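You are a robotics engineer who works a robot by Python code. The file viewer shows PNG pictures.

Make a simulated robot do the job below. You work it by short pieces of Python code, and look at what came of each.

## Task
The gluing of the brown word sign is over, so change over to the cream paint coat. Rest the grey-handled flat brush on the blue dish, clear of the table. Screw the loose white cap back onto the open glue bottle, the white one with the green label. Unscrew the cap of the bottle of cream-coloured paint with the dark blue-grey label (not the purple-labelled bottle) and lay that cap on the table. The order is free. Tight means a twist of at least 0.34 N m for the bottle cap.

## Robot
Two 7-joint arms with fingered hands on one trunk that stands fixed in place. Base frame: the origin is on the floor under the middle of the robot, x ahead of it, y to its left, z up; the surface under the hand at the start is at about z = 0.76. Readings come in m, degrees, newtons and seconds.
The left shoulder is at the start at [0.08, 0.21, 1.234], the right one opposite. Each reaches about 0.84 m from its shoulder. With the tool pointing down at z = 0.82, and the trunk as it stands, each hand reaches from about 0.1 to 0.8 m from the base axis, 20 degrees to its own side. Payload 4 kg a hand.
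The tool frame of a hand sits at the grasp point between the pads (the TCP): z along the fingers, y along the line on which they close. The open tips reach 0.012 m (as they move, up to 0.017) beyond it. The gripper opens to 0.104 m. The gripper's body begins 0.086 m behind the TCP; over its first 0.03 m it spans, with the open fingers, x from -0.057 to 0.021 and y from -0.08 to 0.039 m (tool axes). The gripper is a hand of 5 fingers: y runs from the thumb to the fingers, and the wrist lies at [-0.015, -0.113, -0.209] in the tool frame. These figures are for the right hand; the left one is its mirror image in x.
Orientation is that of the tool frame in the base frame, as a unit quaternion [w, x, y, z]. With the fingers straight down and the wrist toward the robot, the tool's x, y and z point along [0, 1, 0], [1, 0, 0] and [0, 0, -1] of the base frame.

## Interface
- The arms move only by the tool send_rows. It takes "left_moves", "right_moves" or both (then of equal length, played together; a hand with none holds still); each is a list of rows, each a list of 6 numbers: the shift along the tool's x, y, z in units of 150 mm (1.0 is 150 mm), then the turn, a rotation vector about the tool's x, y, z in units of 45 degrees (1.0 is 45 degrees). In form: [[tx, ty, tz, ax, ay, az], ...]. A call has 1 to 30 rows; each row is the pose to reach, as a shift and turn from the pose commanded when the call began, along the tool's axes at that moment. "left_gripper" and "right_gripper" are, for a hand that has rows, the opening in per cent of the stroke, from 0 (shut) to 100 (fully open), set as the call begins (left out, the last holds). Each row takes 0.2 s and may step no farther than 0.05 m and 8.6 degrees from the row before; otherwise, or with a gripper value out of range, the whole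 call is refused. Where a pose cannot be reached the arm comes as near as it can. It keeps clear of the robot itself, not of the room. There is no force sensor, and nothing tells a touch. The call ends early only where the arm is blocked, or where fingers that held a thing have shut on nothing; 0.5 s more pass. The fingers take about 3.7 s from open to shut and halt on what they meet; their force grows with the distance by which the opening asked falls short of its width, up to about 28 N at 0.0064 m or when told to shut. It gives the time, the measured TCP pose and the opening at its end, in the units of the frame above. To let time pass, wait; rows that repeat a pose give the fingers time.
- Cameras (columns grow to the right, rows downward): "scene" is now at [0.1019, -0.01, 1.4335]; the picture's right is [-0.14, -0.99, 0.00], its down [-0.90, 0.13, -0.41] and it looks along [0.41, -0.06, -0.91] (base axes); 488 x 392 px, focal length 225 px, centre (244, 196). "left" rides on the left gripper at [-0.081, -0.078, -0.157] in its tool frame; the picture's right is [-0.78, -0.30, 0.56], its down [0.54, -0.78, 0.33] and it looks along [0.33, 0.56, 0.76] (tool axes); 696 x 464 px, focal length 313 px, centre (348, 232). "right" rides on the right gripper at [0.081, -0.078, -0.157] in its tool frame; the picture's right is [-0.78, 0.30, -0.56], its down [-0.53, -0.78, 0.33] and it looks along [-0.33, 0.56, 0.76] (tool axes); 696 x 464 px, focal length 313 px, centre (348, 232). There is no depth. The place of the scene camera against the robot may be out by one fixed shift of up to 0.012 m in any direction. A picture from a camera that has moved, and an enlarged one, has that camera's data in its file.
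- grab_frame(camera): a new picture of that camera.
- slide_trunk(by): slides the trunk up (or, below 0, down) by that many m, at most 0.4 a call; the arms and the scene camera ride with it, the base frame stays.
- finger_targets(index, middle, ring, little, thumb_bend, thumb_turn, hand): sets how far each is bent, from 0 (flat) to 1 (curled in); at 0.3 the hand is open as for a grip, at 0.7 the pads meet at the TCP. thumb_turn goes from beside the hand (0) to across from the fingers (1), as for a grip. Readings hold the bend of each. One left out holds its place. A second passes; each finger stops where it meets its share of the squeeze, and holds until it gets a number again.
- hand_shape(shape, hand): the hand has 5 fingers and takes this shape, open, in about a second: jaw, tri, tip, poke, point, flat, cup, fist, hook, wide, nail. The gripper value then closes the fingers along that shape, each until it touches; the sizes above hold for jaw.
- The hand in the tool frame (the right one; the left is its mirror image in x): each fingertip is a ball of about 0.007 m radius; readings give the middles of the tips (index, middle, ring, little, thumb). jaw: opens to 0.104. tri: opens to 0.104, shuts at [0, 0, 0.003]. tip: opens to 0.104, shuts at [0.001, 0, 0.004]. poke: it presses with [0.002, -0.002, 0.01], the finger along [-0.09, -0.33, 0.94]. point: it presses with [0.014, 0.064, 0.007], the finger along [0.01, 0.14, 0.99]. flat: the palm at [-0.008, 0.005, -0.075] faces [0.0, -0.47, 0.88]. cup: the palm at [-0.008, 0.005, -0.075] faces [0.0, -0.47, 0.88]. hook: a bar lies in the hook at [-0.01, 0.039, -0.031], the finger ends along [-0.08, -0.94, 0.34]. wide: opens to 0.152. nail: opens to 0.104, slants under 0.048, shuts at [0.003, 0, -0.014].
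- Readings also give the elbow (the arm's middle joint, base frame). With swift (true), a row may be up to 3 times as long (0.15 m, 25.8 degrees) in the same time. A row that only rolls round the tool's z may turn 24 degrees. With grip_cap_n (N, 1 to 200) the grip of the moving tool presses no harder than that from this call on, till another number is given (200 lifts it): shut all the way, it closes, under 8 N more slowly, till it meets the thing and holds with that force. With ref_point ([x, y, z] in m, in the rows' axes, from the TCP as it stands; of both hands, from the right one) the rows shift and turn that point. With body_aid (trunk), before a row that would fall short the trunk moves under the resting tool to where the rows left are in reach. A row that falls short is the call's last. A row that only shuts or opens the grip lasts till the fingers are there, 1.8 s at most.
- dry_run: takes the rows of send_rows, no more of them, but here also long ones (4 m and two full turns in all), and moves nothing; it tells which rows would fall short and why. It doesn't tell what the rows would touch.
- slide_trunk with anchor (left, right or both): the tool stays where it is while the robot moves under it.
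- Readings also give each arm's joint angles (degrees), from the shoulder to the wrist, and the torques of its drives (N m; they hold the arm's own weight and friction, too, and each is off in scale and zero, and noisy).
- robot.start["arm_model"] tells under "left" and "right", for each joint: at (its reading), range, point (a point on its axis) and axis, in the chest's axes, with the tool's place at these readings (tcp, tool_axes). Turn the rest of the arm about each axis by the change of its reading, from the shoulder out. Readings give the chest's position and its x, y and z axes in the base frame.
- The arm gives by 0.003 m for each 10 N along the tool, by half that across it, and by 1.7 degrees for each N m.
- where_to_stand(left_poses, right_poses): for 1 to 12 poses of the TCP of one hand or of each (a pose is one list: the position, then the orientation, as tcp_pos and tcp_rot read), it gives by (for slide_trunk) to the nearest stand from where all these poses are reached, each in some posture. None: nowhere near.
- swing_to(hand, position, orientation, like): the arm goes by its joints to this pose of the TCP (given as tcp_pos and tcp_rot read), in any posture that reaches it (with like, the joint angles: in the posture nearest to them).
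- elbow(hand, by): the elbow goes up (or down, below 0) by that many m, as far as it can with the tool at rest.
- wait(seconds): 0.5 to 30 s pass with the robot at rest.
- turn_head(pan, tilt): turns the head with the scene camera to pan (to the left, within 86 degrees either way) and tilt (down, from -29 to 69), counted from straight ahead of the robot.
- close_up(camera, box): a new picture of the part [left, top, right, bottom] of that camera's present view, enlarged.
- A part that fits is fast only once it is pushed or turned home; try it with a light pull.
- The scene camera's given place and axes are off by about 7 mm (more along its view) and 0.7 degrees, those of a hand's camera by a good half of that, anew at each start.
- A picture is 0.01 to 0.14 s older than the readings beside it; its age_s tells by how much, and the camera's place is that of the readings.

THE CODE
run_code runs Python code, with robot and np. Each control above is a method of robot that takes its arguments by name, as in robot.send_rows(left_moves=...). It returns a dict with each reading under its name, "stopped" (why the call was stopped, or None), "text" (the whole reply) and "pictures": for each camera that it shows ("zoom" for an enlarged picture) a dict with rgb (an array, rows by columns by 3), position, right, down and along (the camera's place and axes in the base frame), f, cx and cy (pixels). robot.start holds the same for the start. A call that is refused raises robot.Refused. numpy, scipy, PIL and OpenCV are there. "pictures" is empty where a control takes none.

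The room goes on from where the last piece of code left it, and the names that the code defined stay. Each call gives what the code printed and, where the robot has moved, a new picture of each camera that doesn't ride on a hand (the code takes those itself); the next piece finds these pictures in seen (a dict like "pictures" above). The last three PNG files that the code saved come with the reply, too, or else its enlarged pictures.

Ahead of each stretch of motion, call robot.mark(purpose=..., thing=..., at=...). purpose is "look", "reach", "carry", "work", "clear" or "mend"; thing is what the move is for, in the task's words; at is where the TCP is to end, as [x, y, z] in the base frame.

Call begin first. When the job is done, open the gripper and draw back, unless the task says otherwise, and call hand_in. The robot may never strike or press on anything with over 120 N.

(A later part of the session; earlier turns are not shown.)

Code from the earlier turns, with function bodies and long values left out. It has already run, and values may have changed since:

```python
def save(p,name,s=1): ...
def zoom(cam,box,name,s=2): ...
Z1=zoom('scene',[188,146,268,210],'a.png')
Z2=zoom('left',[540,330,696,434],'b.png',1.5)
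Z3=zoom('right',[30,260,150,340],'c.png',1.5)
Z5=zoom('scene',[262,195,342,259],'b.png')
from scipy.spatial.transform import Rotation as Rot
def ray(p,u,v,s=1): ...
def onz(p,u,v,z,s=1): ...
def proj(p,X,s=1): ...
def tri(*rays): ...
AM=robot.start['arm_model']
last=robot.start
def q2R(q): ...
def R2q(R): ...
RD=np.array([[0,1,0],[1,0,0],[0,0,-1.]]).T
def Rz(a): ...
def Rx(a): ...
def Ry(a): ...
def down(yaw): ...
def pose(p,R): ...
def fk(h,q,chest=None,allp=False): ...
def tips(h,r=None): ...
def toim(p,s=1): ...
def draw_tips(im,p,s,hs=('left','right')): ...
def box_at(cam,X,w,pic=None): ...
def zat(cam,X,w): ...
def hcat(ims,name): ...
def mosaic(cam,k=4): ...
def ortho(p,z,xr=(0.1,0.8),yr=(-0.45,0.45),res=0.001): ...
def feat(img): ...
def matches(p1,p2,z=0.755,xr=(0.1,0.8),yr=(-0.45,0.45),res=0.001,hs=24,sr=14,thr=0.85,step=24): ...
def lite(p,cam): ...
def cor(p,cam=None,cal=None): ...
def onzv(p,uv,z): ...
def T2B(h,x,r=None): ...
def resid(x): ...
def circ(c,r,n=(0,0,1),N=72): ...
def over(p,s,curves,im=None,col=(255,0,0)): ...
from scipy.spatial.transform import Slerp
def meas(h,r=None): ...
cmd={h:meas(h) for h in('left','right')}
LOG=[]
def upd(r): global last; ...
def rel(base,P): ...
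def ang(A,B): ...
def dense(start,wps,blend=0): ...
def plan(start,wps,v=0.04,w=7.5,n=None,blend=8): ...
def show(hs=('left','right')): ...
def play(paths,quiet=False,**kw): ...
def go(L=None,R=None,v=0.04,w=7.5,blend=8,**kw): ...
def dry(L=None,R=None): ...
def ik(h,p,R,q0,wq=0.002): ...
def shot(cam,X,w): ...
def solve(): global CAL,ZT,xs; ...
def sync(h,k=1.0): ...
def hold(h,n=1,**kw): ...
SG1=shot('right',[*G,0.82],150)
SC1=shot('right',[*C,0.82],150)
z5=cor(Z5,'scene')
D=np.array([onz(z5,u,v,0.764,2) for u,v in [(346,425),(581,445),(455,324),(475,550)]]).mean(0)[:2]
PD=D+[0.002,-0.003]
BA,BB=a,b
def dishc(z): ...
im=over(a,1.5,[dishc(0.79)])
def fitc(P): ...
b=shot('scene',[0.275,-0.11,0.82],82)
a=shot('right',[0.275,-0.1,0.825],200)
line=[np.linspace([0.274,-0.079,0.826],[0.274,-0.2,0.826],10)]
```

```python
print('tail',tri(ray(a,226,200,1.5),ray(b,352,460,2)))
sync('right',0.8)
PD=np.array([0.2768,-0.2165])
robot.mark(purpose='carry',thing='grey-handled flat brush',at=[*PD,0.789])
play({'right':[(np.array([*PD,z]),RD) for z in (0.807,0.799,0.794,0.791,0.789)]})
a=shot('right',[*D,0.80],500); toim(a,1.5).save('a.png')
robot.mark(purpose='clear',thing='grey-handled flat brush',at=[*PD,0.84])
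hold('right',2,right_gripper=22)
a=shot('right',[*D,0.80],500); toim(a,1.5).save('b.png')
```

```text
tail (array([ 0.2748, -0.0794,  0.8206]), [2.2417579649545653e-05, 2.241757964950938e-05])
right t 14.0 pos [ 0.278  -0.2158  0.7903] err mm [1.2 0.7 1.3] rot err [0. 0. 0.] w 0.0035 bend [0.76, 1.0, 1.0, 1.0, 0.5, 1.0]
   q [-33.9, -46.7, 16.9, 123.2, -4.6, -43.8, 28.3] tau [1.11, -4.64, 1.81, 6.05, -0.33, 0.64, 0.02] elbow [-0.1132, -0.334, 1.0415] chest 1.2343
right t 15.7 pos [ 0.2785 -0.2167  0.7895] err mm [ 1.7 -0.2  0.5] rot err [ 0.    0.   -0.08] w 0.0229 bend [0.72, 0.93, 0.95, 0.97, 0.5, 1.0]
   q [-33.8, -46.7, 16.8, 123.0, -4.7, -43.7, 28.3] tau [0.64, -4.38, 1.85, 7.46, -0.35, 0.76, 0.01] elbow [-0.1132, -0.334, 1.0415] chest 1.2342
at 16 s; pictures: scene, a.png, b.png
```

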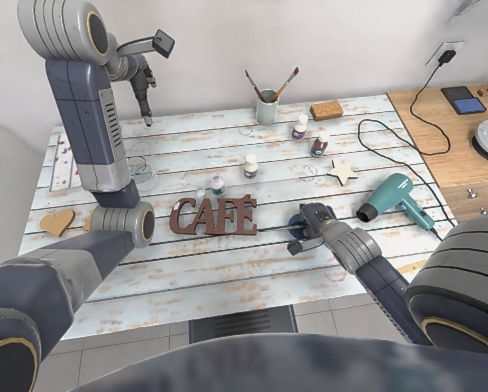

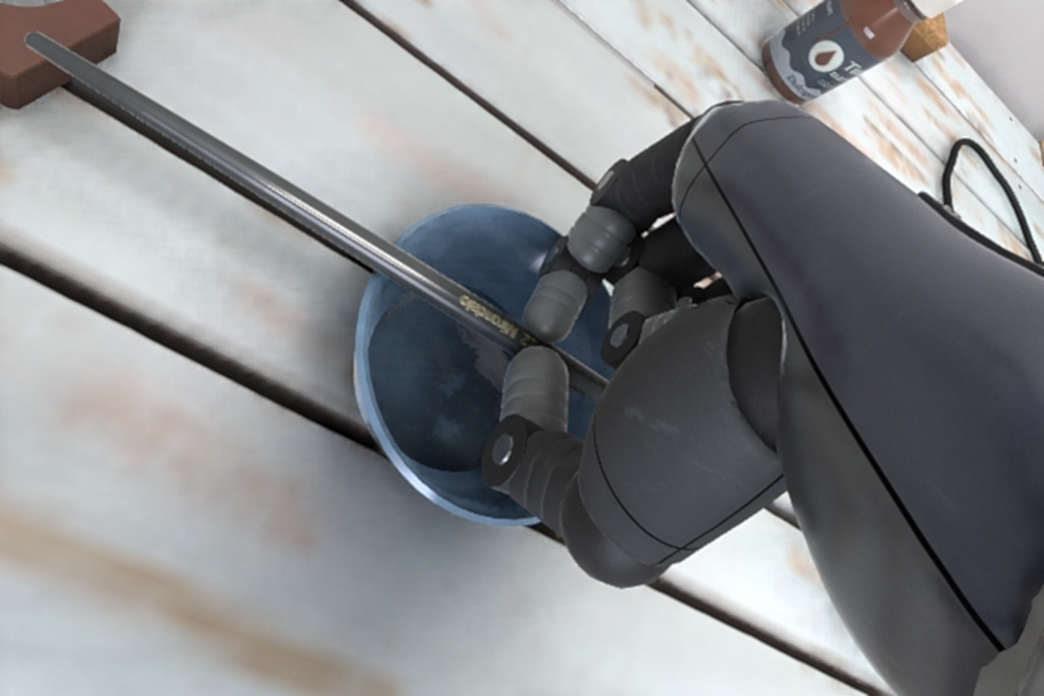

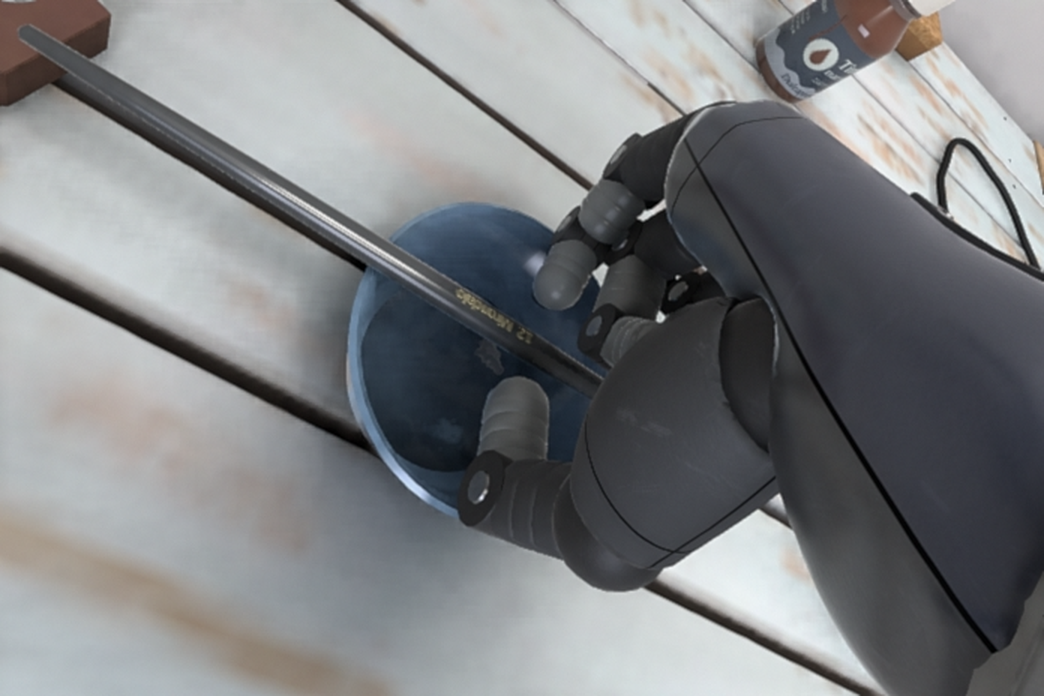

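```python
z1,z2,z3=cor(Z1,'scene'),cor(Z2,'left'),cor(Z3,'right')
C3=tri(ray(z1,773,154,2),ray(z3,505,277,1.5),ray(SC1,1181-696,132));G3=tri(ray(z1,334,376,2),ray(z2,690,325,1.5),ray(SG1,469,100));K3=tri(ray(z1,149,565,2),ray(z2,234,493,1.5))
print(C3,G3,K3)
C,G,K=C3[0][:2],G3[0][:2],K3[0][:2]
def side(h,phi,al):
    u=np.array([np.cos(np.radians(phi)),np.sin(np.radians(phi)),0]);a=np.radians(al);up=np.array([0,0,1.])
    z=u*np.cos(a)-up*np.sin(a);x=u*np.sin(a)+up*np.cos(a)
    if h=='left':x=-x
    return np.array([x,np.cross(z,x),z]).T
for h,P,y0 in(('left',C,-35),('right',G,35)):
    for sg in(1,-1):
        q=np.array(AM[h]['at'])
        for y in range(y0,y0+sg*160,sg*20):
            q,e=ik(h,np.array([*P,0.853]),down(y),q);print(h,y,q.round(),round(e,3),fk(h,q,allp=True)[2][3].round(2))
for phi in(70,90,105):
    RH=side('right',phi,22);PH=np.array([*C,0.81])
    print(phi,dry(R=[([*PD,0.86],RD),(PH-0.1*RH[:,2]+[0,0,0.03],RH),(PH,RH)]))
    q=np.array(last['right_joint angles'])
    for P in plan(cmd['right'],[(PH,RH)],0.1,25): q,e=ik('right',*P,q)
    print(q.round(),e,np.array(fk('right',q,allp=True)[2][3:]))
```

```text
(array([ 0.4893, -0.0904,  0.8549]), [0.00014100996884032298, 0.00027617413751242085, 0.00030924158274453316]) (array([0.4432, 0.0224, 0.8516]), [0.0003342290180909276, 5.711222642683773e-05, 0.0002921528832239567]) (array([0.4374, 0.0789, 0.775 ]), [0.0001593560537196646, 0.00015935605371972285])
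left -35 [-22.  27. -17.  81.   5. -70.   5.] 0.0 [0.19 0.17 0.96]
left -15 [-29.  27. -15.  80. -11. -74.  30.] 0.0 [0.19 0.16 0.96]
left 5 [-40.  30.  -8.  75. -25. -81.  51.] 0.0 [0.18 0.13 0.97]
left 25 [-52.  36.   7.  66. -39. -88.  67.] 0.0 [0.18 0.08 0.98]
left 45 [-62.  46.  29.  53. -57. -91.  82.] 0.0 [0.17 0.02 1.01]
left 65 [-63.  59.  50.  37. -77. -93. 101.] 0.0 [ 0.18 -0.02  1.07]
left 85 [-53.  69.  58.  14. -84. -99. 127.] 0.0 [ 0.23 -0.02  1.12]
left 105 [ -45.   73.   58.    2.  -77. -104.  148.] 0.122 [ 0.27 -0.    1.14]
left -35 [-22.  27. -17.  81.   5. -70.   5.] 0.0 [0.19 0.17 0.96]
left -55 [-15.  30. -21.  77.  23. -70. -19.] 0.0 [0.21 0.18 0.97]
left -75 [ -8.  37. -30.  69.  41. -73. -40.] 0.0 [0.24 0.2  0.98]
left -95 [ -4.  46. -41.  58.  60. -76. -60.] 0.0 [0.28 0.21 1.02]
left -115 [ -6.  56. -51.  43.  77. -81. -81.] 0.0 [0.32 0.2  1.06]
left -135 [ -14.   66.  -56.   24.   86.  -89. -104.] 0.0 [0.34 0.16 1.1 ]
left -155 [ -26.   73.  -53.    2.   81.  -96. -130.] 0.064 [0.34 0.1  1.14]
left -175 [ -29.   74.  -57.    2.   78. -101. -145.] 0.21 [0.33 0.08 1.14]
right 35 [ -8.  14. -25.  98.   7. -73.  -1.] 0.0 [ 0.13 -0.21  0.94]
right 55 [  1.  18. -29.  94.  24. -76. -24.] 0.0 [ 0.15 -0.22  0.94]
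right 75 [ 11.  26. -41.  87.  42. -79. -42.] 0.0 [ 0.19 -0.25  0.96]
right 95 [ 18.  40. -58.  77.  64. -78. -57.] 0.0 [ 0.25 -0.28  1.  ]
right 115 [ 15.  52. -69.  66.  83. -80. -75.] 0.0 [ 0.3  -0.29  1.04]
right 135 [  9.  61. -76.  55.  95. -86. -94.] 0.0 [ 0.33 -0.27  1.08]
right 155 [   0.   67.  -81.   44.  102.  -93. -113.] 0.0 [ 0.35 -0.23  1.11]
right 175 [  -9.   70.  -86.   34.  103. -101. -132.] 0.0 [ 0.36 -0.19  1.13]
right 35 [ -8.  14. -25.  98.   7. -73.  -1.] 0.0 [ 0.13 -0.21  0.94]
right 15 [-15.  14. -25.  98. -10. -77.  25.] 0.0 [ 0.13 -0.2   0.94]
right -5 [-27.  17. -19.  94. -23. -85.  48.] 0.0 [ 0.14 -0.19  0.94]
right -25 [-45.  22.  -2.  87. -34. -94.  65.] 0.0 [ 0.14 -0.15  0.95]
right -45 [-64.  30.  24.  77. -50. -99.  77.] 0.0 [ 0.13 -0.09  0.97]
right -65 [-76.  46.  55.  66. -73. -96.  88.] 0.0 [ 0.11 -0.01  1.02]
right -85 [-74.  61.  76.  55. -94. -94. 106.] 0.0 [0.13 0.04 1.08]
right -105 [ -65.   69.   87.   44. -103.  -99.  127.] 0.0 [0.18 0.05 1.12]
70 every row is in reach
right fingertips at the last pose, as now bent (base frame): [[0.505, -0.107, 0.817], [0.471, -0.132, 0.819], [0.464, -0.145, 0.807], [0.458, -0.153, 0.799], [0.469, -0.095, 0.818]]
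[-23.  -8.  25.  81.  86. -32. -17.] 2.996938708867111e-05 [[ 0.0211 -0.2255  0.9395]
 [ 0.1188 -0.2292  0.9318]
 [ 0.3143 -0.2391  0.8745]
 [ 0.3716 -0.2049  0.8535]]
90 every row is in reach
right fingertips at the last pose, as now bent (base frame): [[0.51, -0.102, 0.817], [0.487, -0.136, 0.819], [0.484, -0.151, 0.807], [0.482, -0.16, 0.799], [0.472, -0.102, 0.818]]
[-20.   8.  42.  68.  72. -67. -24.] 1.9233210718840245e-05 [[ 0.0994 -0.1884  0.9353]
 [ 0.1908 -0.2234  0.9289]
 [ 0.3757 -0.29    0.8745]
 [ 0.4179 -0.2382  0.8535]]
105 every row is in reach
right fingertips at the last pose, as now bent (base frame): [[0.512, -0.096, 0.817], [0.499, -0.136, 0.819], [0.5, -0.15, 0.807], [0.501, -0.16, 0.799], [0.476, -0.107, 0.818]]
[ -4.  20.  32.  55.  63. -84. -30.] 2.987747156264085e-05 [[ 0.1646 -0.1941  0.947 ]
 [ 0.2527 -0.236   0.9365]
 [ 0.4313 -0.3126  0.8745]
 [ 0.4586 -0.2516  0.8535]]
at 16 s; pictures: scene
```

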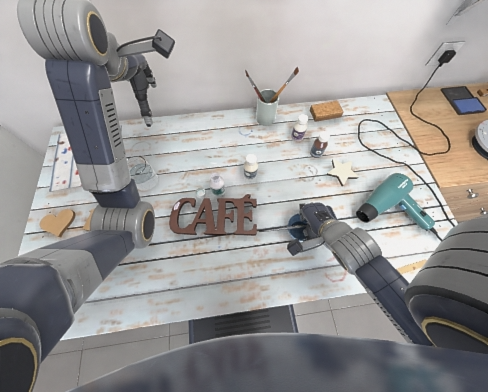

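```python
RH=side('right',85,23);PH=np.array([*C,0.809])-0.001*RH[:,2]
pre=PH-0.06*RH[:,2]
robot.mark(purpose='clear',thing='grey-handled flat brush',at=[*PD,0.83])
play({'right':[(np.array([*PD,z]),RD) for z in (0.798,0.813,0.835)]},quiet=True)
robot.mark(purpose='reach',thing='bottle of cream-coloured paint',at=list(PH))
wp=[([0.33,-0.205,0.89],Slerp([0,1],Rot.from_matrix([RD,RH]))(0.35).as_matrix()),(pre+[-0.02,-0.015,0.02],RH),(pre,RH)]
print(dry(R=wp))
go(R=wp)
upd(robot.hand_shape(shape='jaw',hand='right'))
robot.mark(purpose='reach',thing='cap of the bottle of cream-coloured paint',at=[*C,0.852])
upd(robot.hand_shape(shape='tri',hand='left'))
print(last['left_fingertips'],last['left_bend'],last['right_fingertips'])
b=shot('scene',[0.38,-0.17,0.82],220);toim(b,2).save('a.png')
a=shot('right',[*C,0.82],600)
def bottle(P): return [circ([*P,0.855],0.0156),circ([*P,0.840],0.0156),circ([*P,0.82],0.0224),circ([*P,0.763],0.0224)]
over(a,1.5,bottle(C)).save('b.png')
toim(shot('left',last['left_tcp_pos'],420),1.5).save('c.png')
```

```text
every row is in reach
right fingertips at the last pose, as now bent (base frame): [[0.504, -0.159, 0.84], [0.478, -0.191, 0.842], [0.474, -0.206, 0.831], [0.471, -0.215, 0.823], [0.466, -0.156, 0.841]]
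right t 19.7 pos [ 0.4843 -0.1469  0.8301] err mm [-0.0794 -0.5786 -2.7346] rot err [ 0.02 -0.06  0.1 ] w 0.0229 bend [0.72, 0.93, 0.95, 0.96, 0.5, 1.0]
   q [-88.3, -20.0, 88.8, 75.9, 98.3, -49.5, -17.1] tau [1.12, -4.08, 2.48, 7.49, 0.85, 0.03, 0.03] elbow [0.0597, -0.3113, 0.9527] chest 1.2333
[[-0.009, 0.0579, 0.0024], [0.0087, 0.0587, 0.0044], [0.0265, -0.0068, -0.0527], [0.0366, -0.0091, -0.0552], [0.0003, -0.0586, 0.0023]] [0.31, 0.3, 0.93, 0.93, 0.3, 0.97] [[0.006, 0.0543, 0.0039], [-0.0108, 0.0593, 0.0037], [-0.0276, 0.0604, -0.0001], [-0.0435, 0.0568, -0.019], [-0.0003, -0.0602, 0.0028]]
at 21 s; pictures: scene, a.png, b.png, c.png
```

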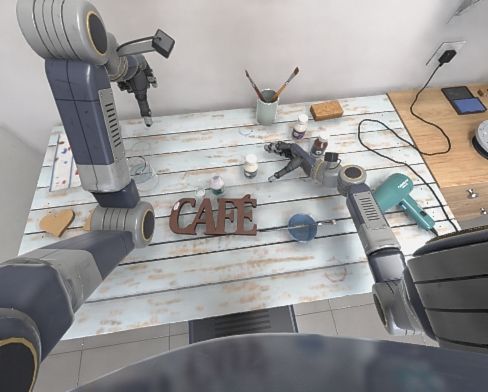

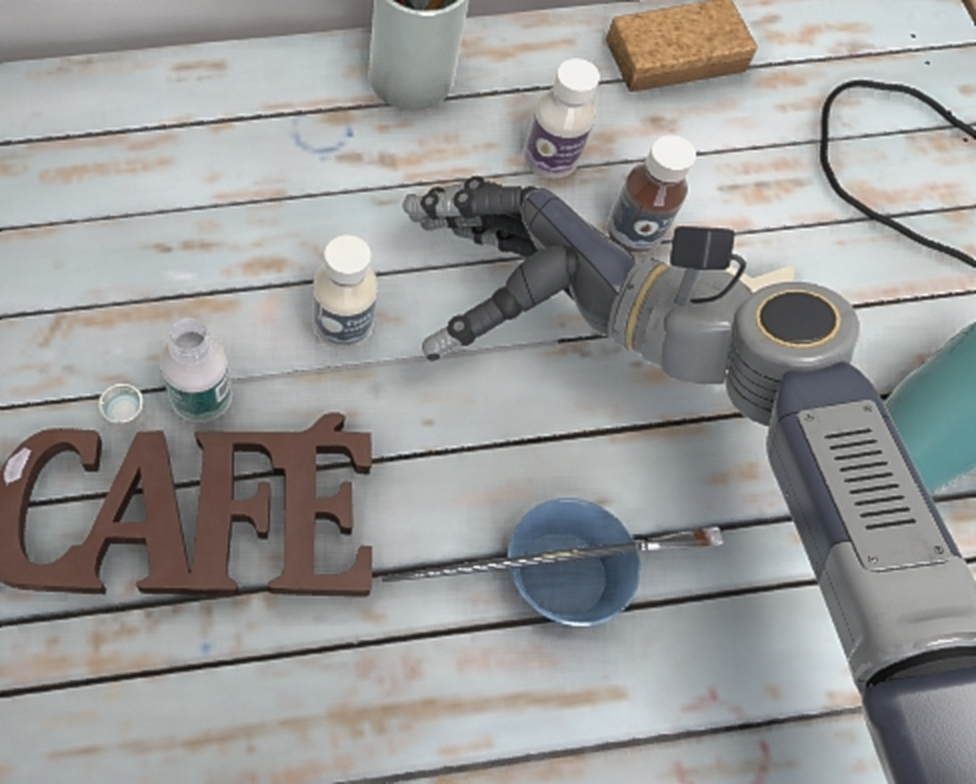

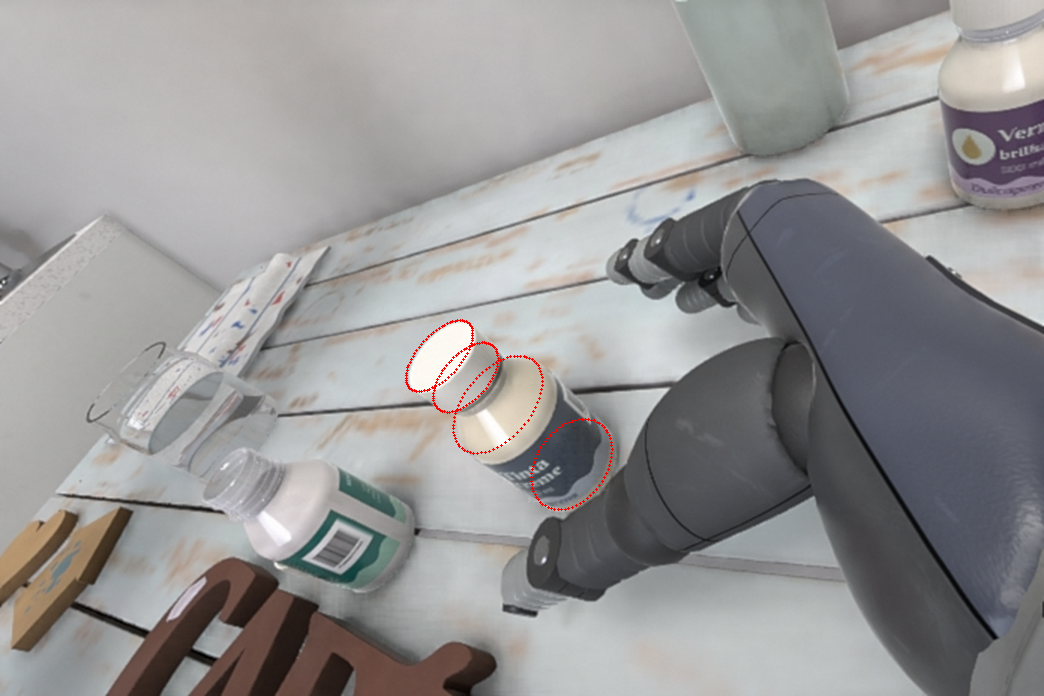

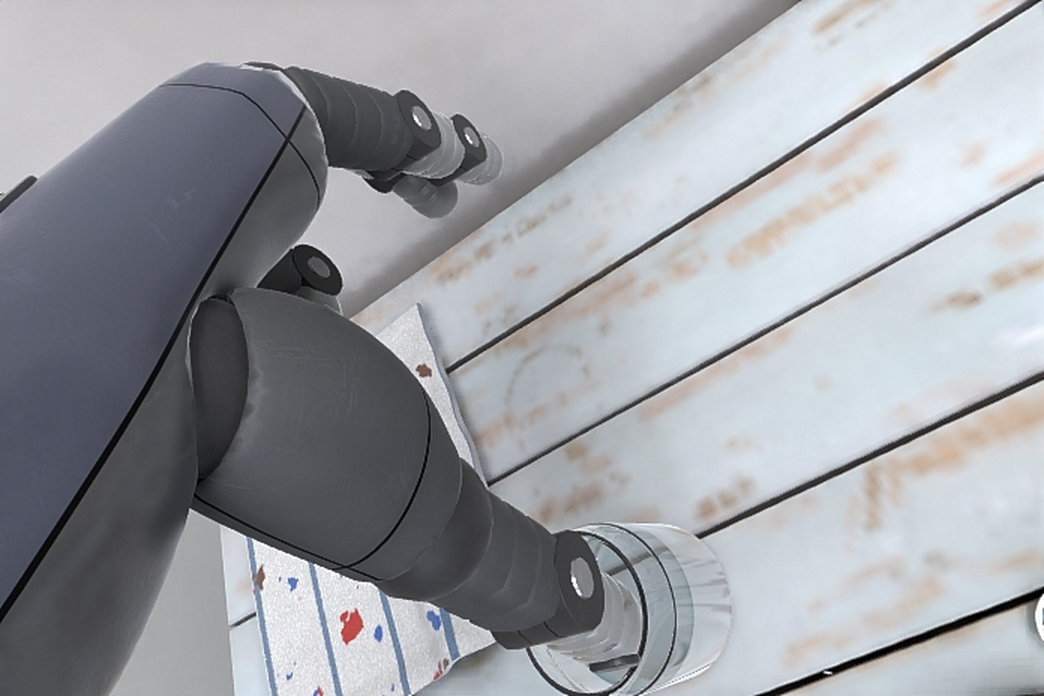

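```python
sync('right',0.8);sync('left',0.8)
Y0=-115
wl=[([*(C+[0.0,0.02]),0.93],down(Y0)),([*C,0.885],down(Y0))]
print(dry(L=wl,R=[(PH,RH)]*2))
robot.mark(purpose='reach',thing='bottle of cream-coloured paint and its cap',at=list(PH))
go(L=wl,R=[(PH,RH)],left_gripper=48,right_gripper=62)
print(last['left_fingertips'],last['right_fingertips']); print([l for l in last['text'].split('\n') if 'allow' in l])
def views(X,curves=[],wl=330,wr=420,ws=100,tipsd=False):
    global VL,VR,VS
    VL=shot('left',X,wl);VR=shot('right',X,wr);VS=shot('scene',X,ws)
    for v,s,n in((VL,1.5,'a'),(VR,1.5,'b'),(VS,2,'c')):
        im=over(v,s,curves)
        if tipsd: draw_tips(im,v,s)
        im.save(n+'.png')
views([*C,0.85],bottle(C),ws=200)
```

```text
every row is in reach
left fingertips at the last pose, as now bent (base frame): [[0.456, -0.138, 0.884], [0.472, -0.147, 0.883], [0.515, -0.094, 0.939], [0.525, -0.097, 0.943], [0.513, -0.036, 0.885]]
right fingertips at the last pose, as now bent (base frame): [[0.546, -0.088, 0.815], [0.55, -0.095, 0.799], [0.55, -0.105, 0.786], [0.545, -0.129, 0.779], [0.431, -0.083, 0.81]]
left t 26.3 pos [ 0.4861 -0.0904  0.8877] err mm [-3.1732 -0.0158  2.7   ] rot err [ 0.29 -0.3   0.04] w 0.0487 bend [0.51, 0.51, 0.95, 0.96, 0.52, 1.0]
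   q [-16.8, 50.3, -15.7, 50.8, 48.9, -95.3, -81.0] tau [0.36, 16.41, 0.54, 7.41, 0.7, 0.17, 0.13] elbow [0.2906, 0.1526, 1.0289] chest 1.2333
right t 26.3 pos [ 0.491  -0.0906  0.8109] err mm [1.807  0.7013 1.5093] rot err [-0.09  0.06  0.08] w 0.0658 bend [0.45, 0.45, 0.45, 0.45, 0.44, 0.99]
   q [-93.5, -14.8, 88.2, 74.0, 95.6, -42.6, -18.5] tau [0.78, -2.93, 2.23, 7.7, 0.83, -0.01, -0.03] elbow [0.0644, -0.2868, 0.9442] chest 1.2333
[[-0.0086, 0.0324, 0.0044], [0.0085, 0.0323, 0.0043], [0.0249, -0.0071, -0.055], [0.0374, -0.0083, -0.062], [0.0008, -0.0326, 0.0029]] [[0.0062, 0.0403, 0.0045], [-0.011, 0.0386, 0.0049], [-0.027, 0.0404, 0.001], [-0.0432, 0.0423, -0.0118], [0.0001, -0.0403, 0.0028]]
["left joints allow a turn about the tool's z of: [40.0, -210.0]", "right joints allow a turn about the tool's z of: [10.0, -20.0]"]
at 26 s; pictures: scene, a.png, b.png, c.png
```

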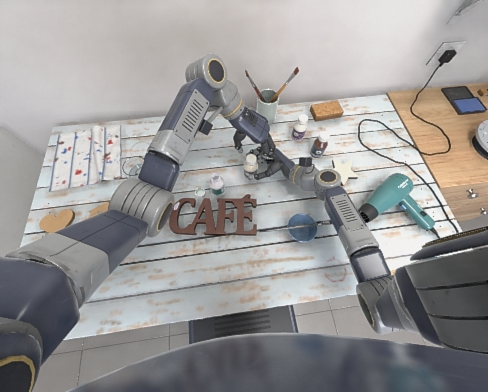

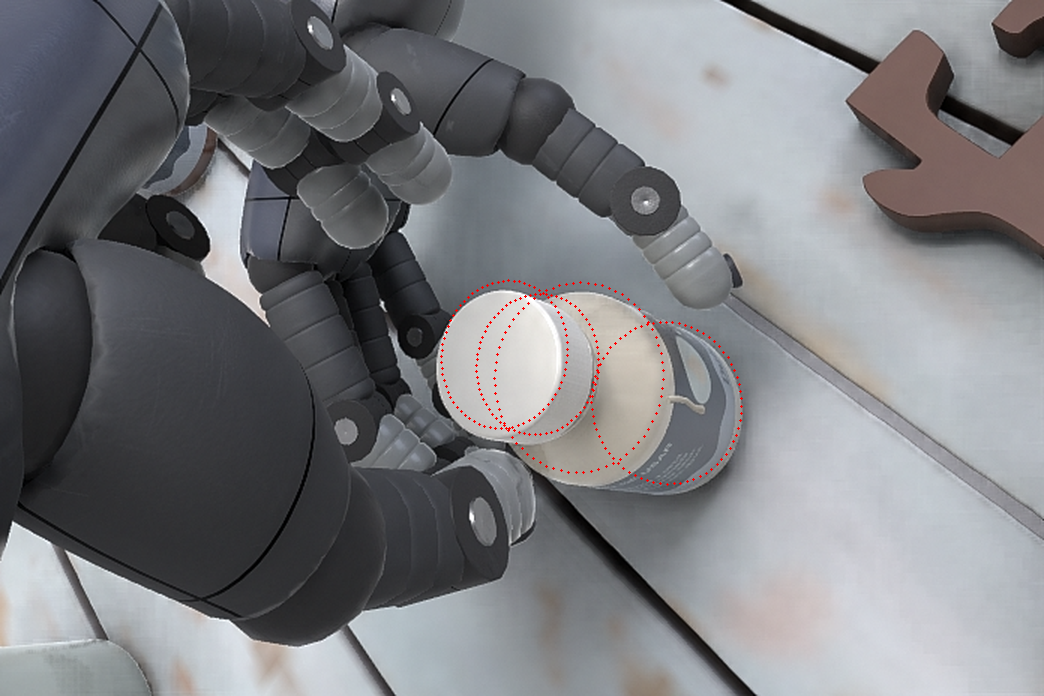

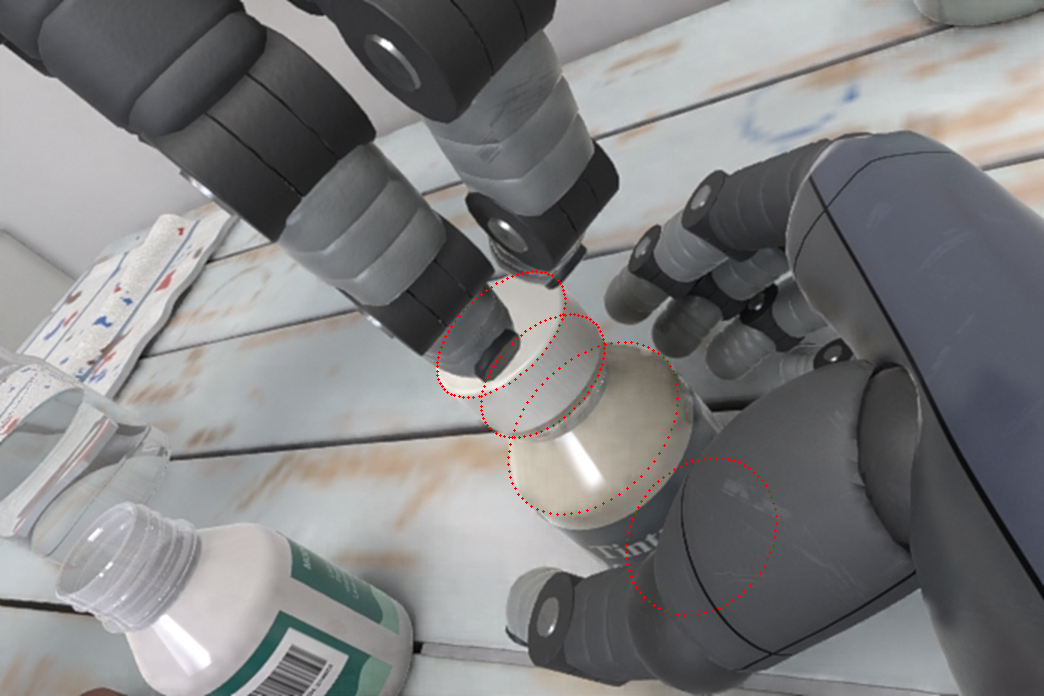

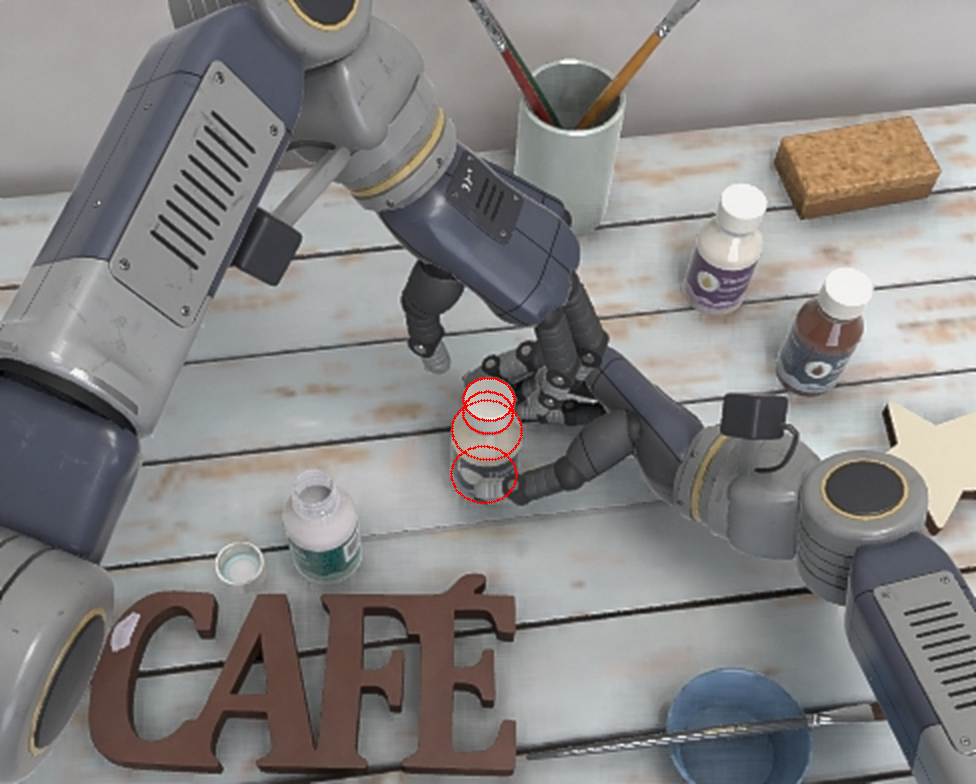

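```python
print('cap by L',onz(VL,498,366,0.855,1.5))
sync('right',0.7)
play({'right':[(PH,RH)]*3},right_gripper=0,grip_cap_n=200)
print(last['right_fingertips'])
views([*C,0.85],bottle(C),wl=240,wr=300,ws=84)
```

```text
cap by L [ 0.492  -0.0894  0.855 ]
right t 27.3 pos [ 0.4909 -0.09    0.8097] err mm [1.707  1.3013 0.3093] rot err [-0.09  0.06  0.08] w 0.0429 bend [0.54, 0.54, 0.54, 0.54, 0.52, 1.0]
   q [-93.4, -14.7, 88.2, 73.8, 95.8, -42.8, -18.8] tau [0.43, -3.6, 2.51, 7.38, 0.86, -0.12, -0.05] elbow [0.0644, -0.2868, 0.9442] chest 1.2333
[[0.006, 0.0275, 0.0042], [-0.0103, 0.0275, 0.0042], [-0.0276, 0.0275, 0.0013], [-0.0424, 0.0314, -0.0119], [0.0002, -0.0311, 0.0035]]
at 27 s; pictures: scene, a.png, b.png, c.png
```

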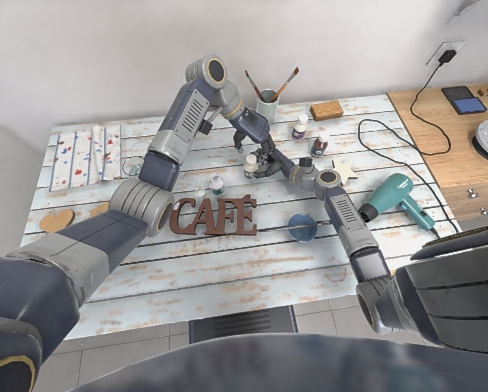

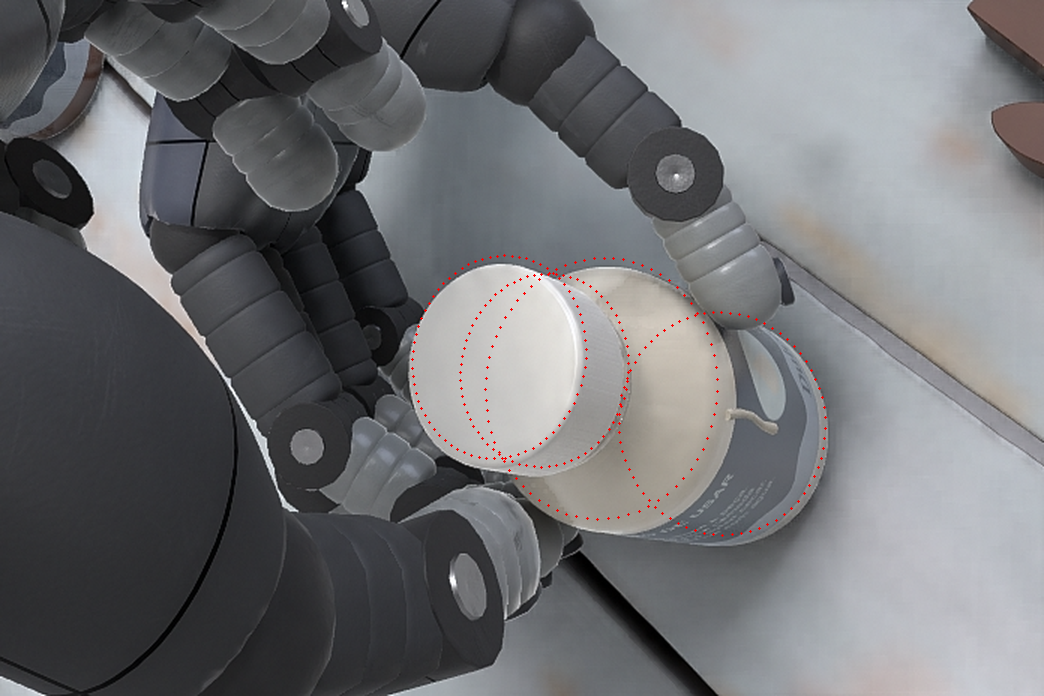

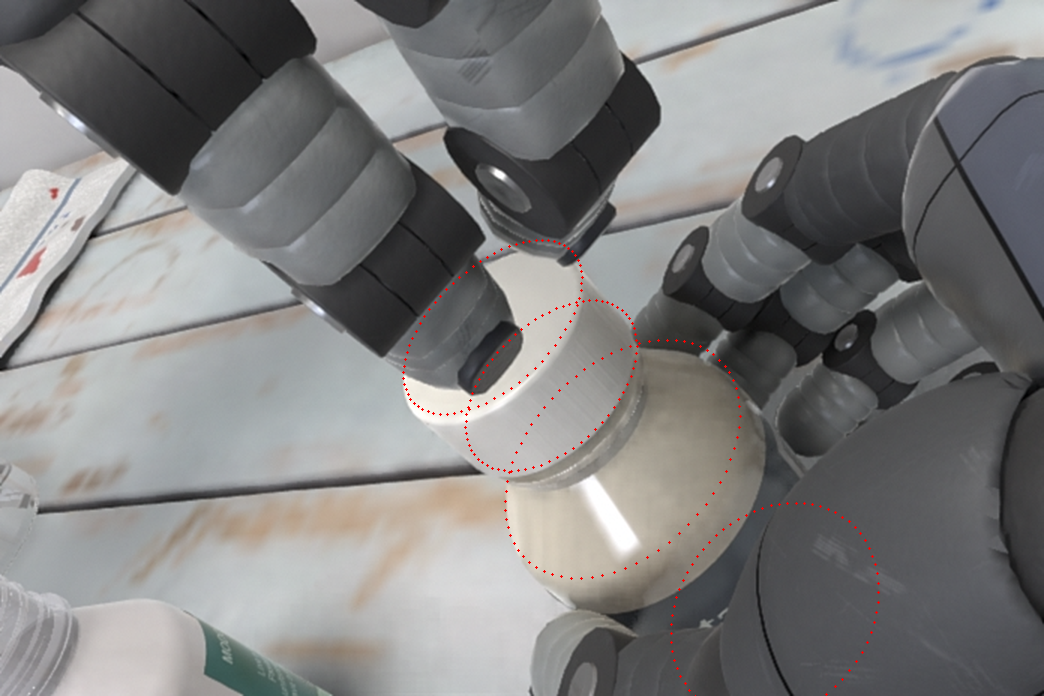

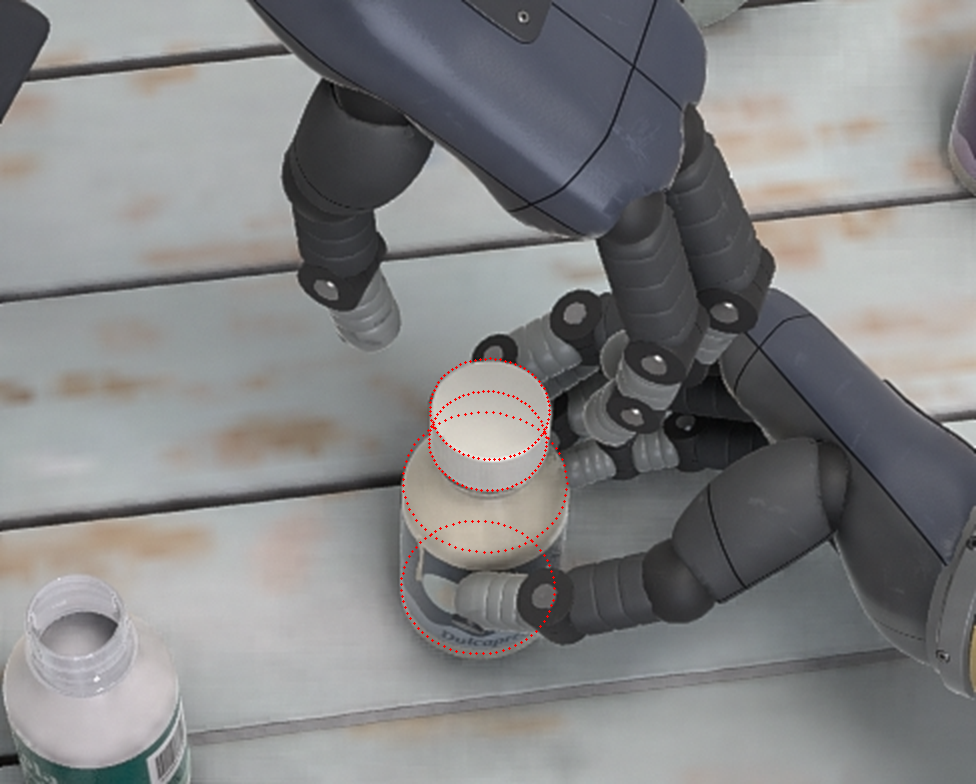

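```python
cl=onz(VL,495,367,0.855,1.5);print('cap by L',cl)
sync('left',1.0)
cmd['left']=(cmd['left'][0]-0.5*np.r_[cl[:2]-C,0],cmd['left'][1])
robot.mark(purpose='reach',thing='cap of the bottle of cream-coloured paint',at=[*C,0.852])
print(dry(L=[([*C,0.852],down(y)) for y in (Y0,-80,-40,0,20,45)]))
play({'left':[(np.array([*C,z]),down(Y0)) for z in (0.878,0.865,0.856,0.852)]})
views([*C,0.85],bottle(C)[:2],wl=240,wr=300,ws=84,tipsd=True)
for r in LOG[1:]:
    print([((fk(h,r[h+'_joint angles'],np.array(r['chest position']))[0]-r[h+'_tcp_pos'])*1000).round(1) for h in('left','right')])
```

```text
cap by L [ 0.4908 -0.0893  0.855 ]
every row is in reach
left fingertips at the last pose, as now bent (base frame): [[0.521, -0.073, 0.847], [0.508, -0.06, 0.847], [0.469, -0.076, 0.906], [0.46, -0.068, 0.913], [0.469, -0.112, 0.848]]
left t 28.6 pos [ 0.491  -0.0909  0.8496] err mm [ 1.7268 -0.5158 -2.4   ] rot err [-0.36 -0.04  0.04] w 0.0487 bend [0.51, 0.51, 0.95, 0.96, 0.52, 1.0]
   q [-17.1, 49.6, -15.6, 44.6, 48.9, -90.4, -85.9] tau [0.27, 17.58, 0.86, 6.78, 0.77, 0.05, 0.1] elbow [0.2898, 0.1548, 1.0254] chest 1.2333
[array([-3.2,  1.8,  2.4]), array([-2.1,  1.8,  0.9])]
[array([-3.2,  1.7,  2.9]), array([-2.1,  2.8,  1.1])]
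[array([-3.1,  1.8,  2.4]), array([-2.4,  2.5,  0.9])]
[array([-3.1,  1.7,  2.4]), array([-2. ,  2.2,  1.7])]
[array([-3.9, -0. ,  2.8]), array([-2.6,  0.6,  0.1])]
[array([-4.1, -0. ,  2.7]), array([-2.6, -0.7,  0.4])]
[array([-3.9, -0. ,  2.8]), array([-3.2, -0.2, -0.2])]
[array([-4. , -0. ,  2.9]), array([-2.6, -1.5,  0.9])]
[array([-3.5, -0. ,  2.3]), array([-3. ,  1.1,  1.5])]
[array([-3.7, -0.1,  2.5]), array([-3. ,  1. ,  1.4])]
[array([-3.6, -0. ,  2.4]), array([-2.9,  0.3,  1.1])]
[array([-3. ,  0.3, -0.3]), array([-2.6, -0.2,  0.9])]
[array([-2.2, -0.1,  0.5]), array([-3. , -0.8,  1.3])]
[array([-2.6,  0.5,  1.4]), array([-2.8, -1.4,  1.1])]
at 29 s; pictures: scene, a.png, b.png, c.png
```

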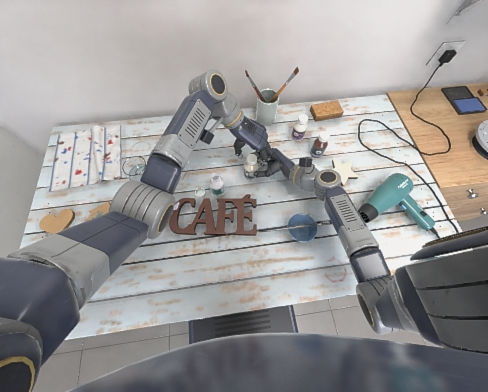

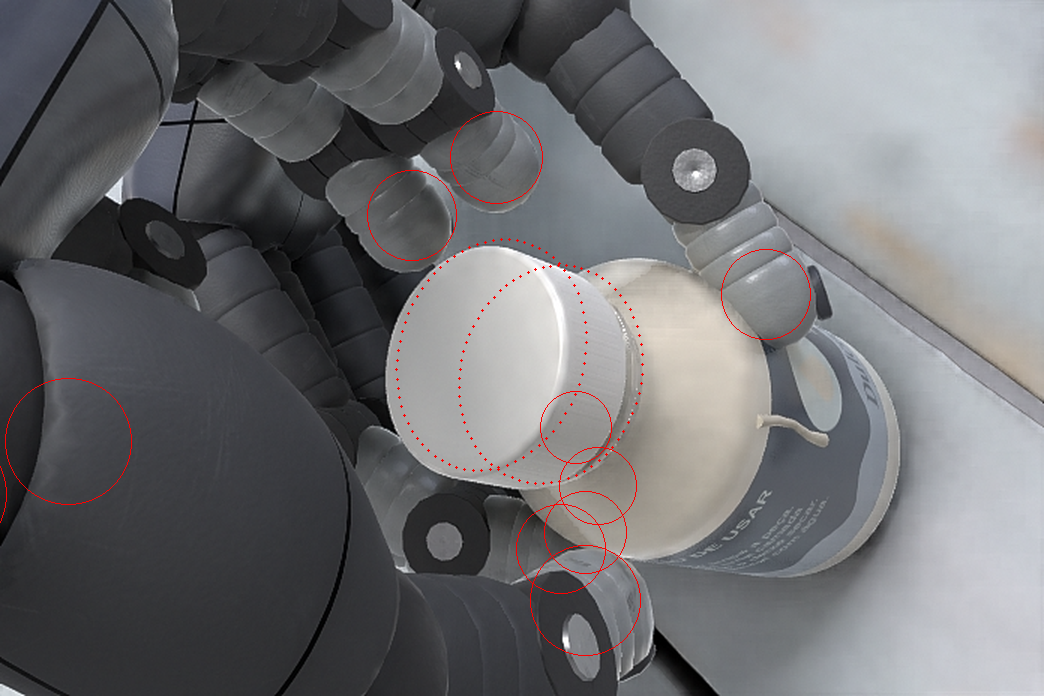

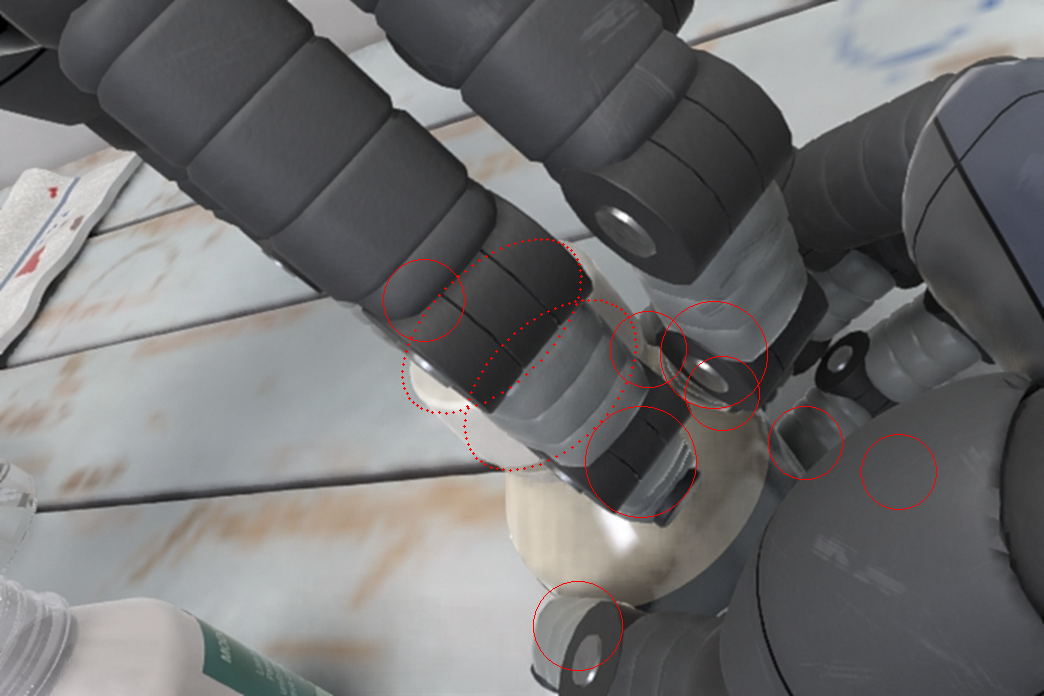

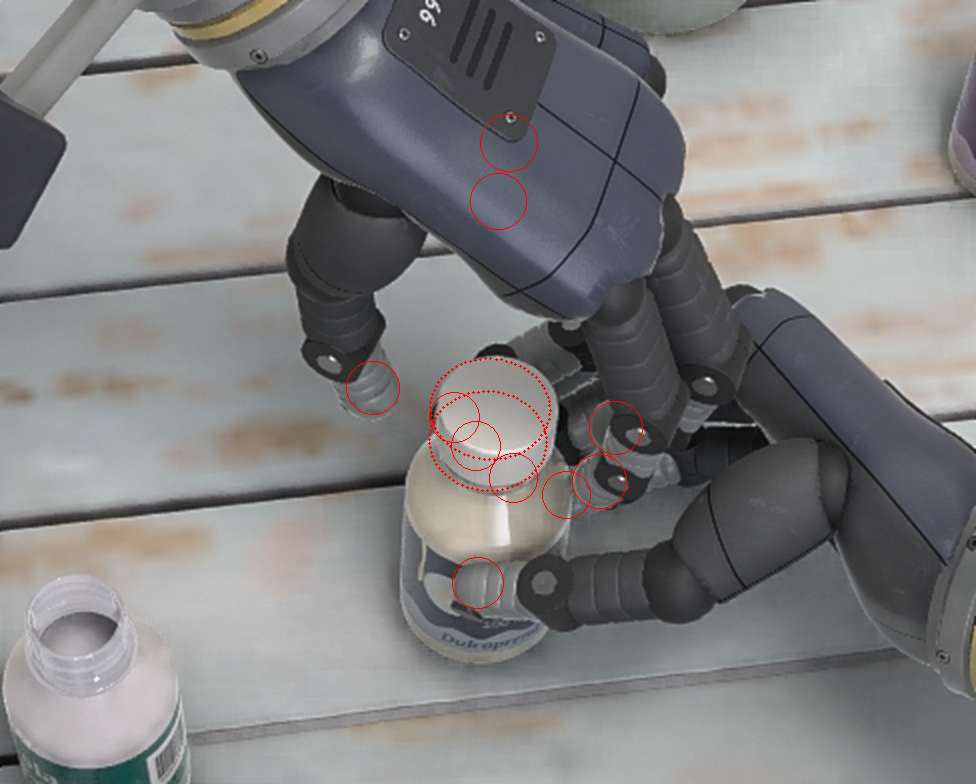

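```python
show(); print(last['right_fingertips'])
print('cap by L',onz(VL,476,362,0.855,1.5),'by S',onz(VS,497,405,0.855,2),tri(ray(VL,476,362,1.5),ray(VS,497,405,2)))
from scipy.ndimage import map_coordinates
def bcurves(top,n,prof):
    n=np.array(n,float);n/=np.linalg.norm(n); return [circ(np.array(top)-n*d,r,n) for d,r in prof]
PROF=[(0,0.0153),(0.015,0.0156),(0.040,0.0224),(0.092,0.0224)]
top=np.array([0.4905,-0.0918,0.855]);n=[0.03,-0.018,1]
views([*C,0.83],bcurves(top,n,PROF),wl=260,wr=330,ws=84)
```

```text
left t 28.6 pos [ 0.491  -0.0909  0.8496] err mm [ 1.7268 -0.5158 -2.4   ] rot err [-0.36 -0.04  0.04] w 0.0487 bend [0.51, 0.51, 0.95, 0.96, 0.52, 1.0]
   q [-17.1, 49.6, -15.6, 44.6, 48.9, -90.4, -85.9] tau [0.27, 17.58, 0.86, 6.78, 0.77, 0.05, 0.1] elbow [0.2898, 0.1548, 1.0254] chest 1.2333
right t 28.6 pos [ 0.4908 -0.0901  0.8095] err mm [1.607  1.2013 0.1093] rot err [-0.09  0.06  0.08] w 0.0329 bend [0.57, 0.57, 0.58, 0.61, 0.55, 1.0]
   q [-93.3, -14.7, 88.2, 73.8, 95.7, -42.8, -18.9] tau [0.42, -2.88, 2.4, 7.38, 0.91, -0.16, -0.05] elbow [0.0644, -0.2868, 0.9442] chest 1.2333
[[0.0069, 0.0234, 0.004], [-0.0108, 0.0246, 0.0044], [-0.0289, 0.0227, -0.0002], [-0.0429, 0.0215, -0.0115], [0.002, -0.0277, 0.0023]]
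cap by L [ 0.4914 -0.091   0.855 ] by S [ 0.4902 -0.0924  0.855 ] (array([ 0.4921, -0.0928,  0.8523]), [9.114780852656529e-05, 9.114780852665248e-05])
at 29 s; pictures: a.png, b.png, c.png
```

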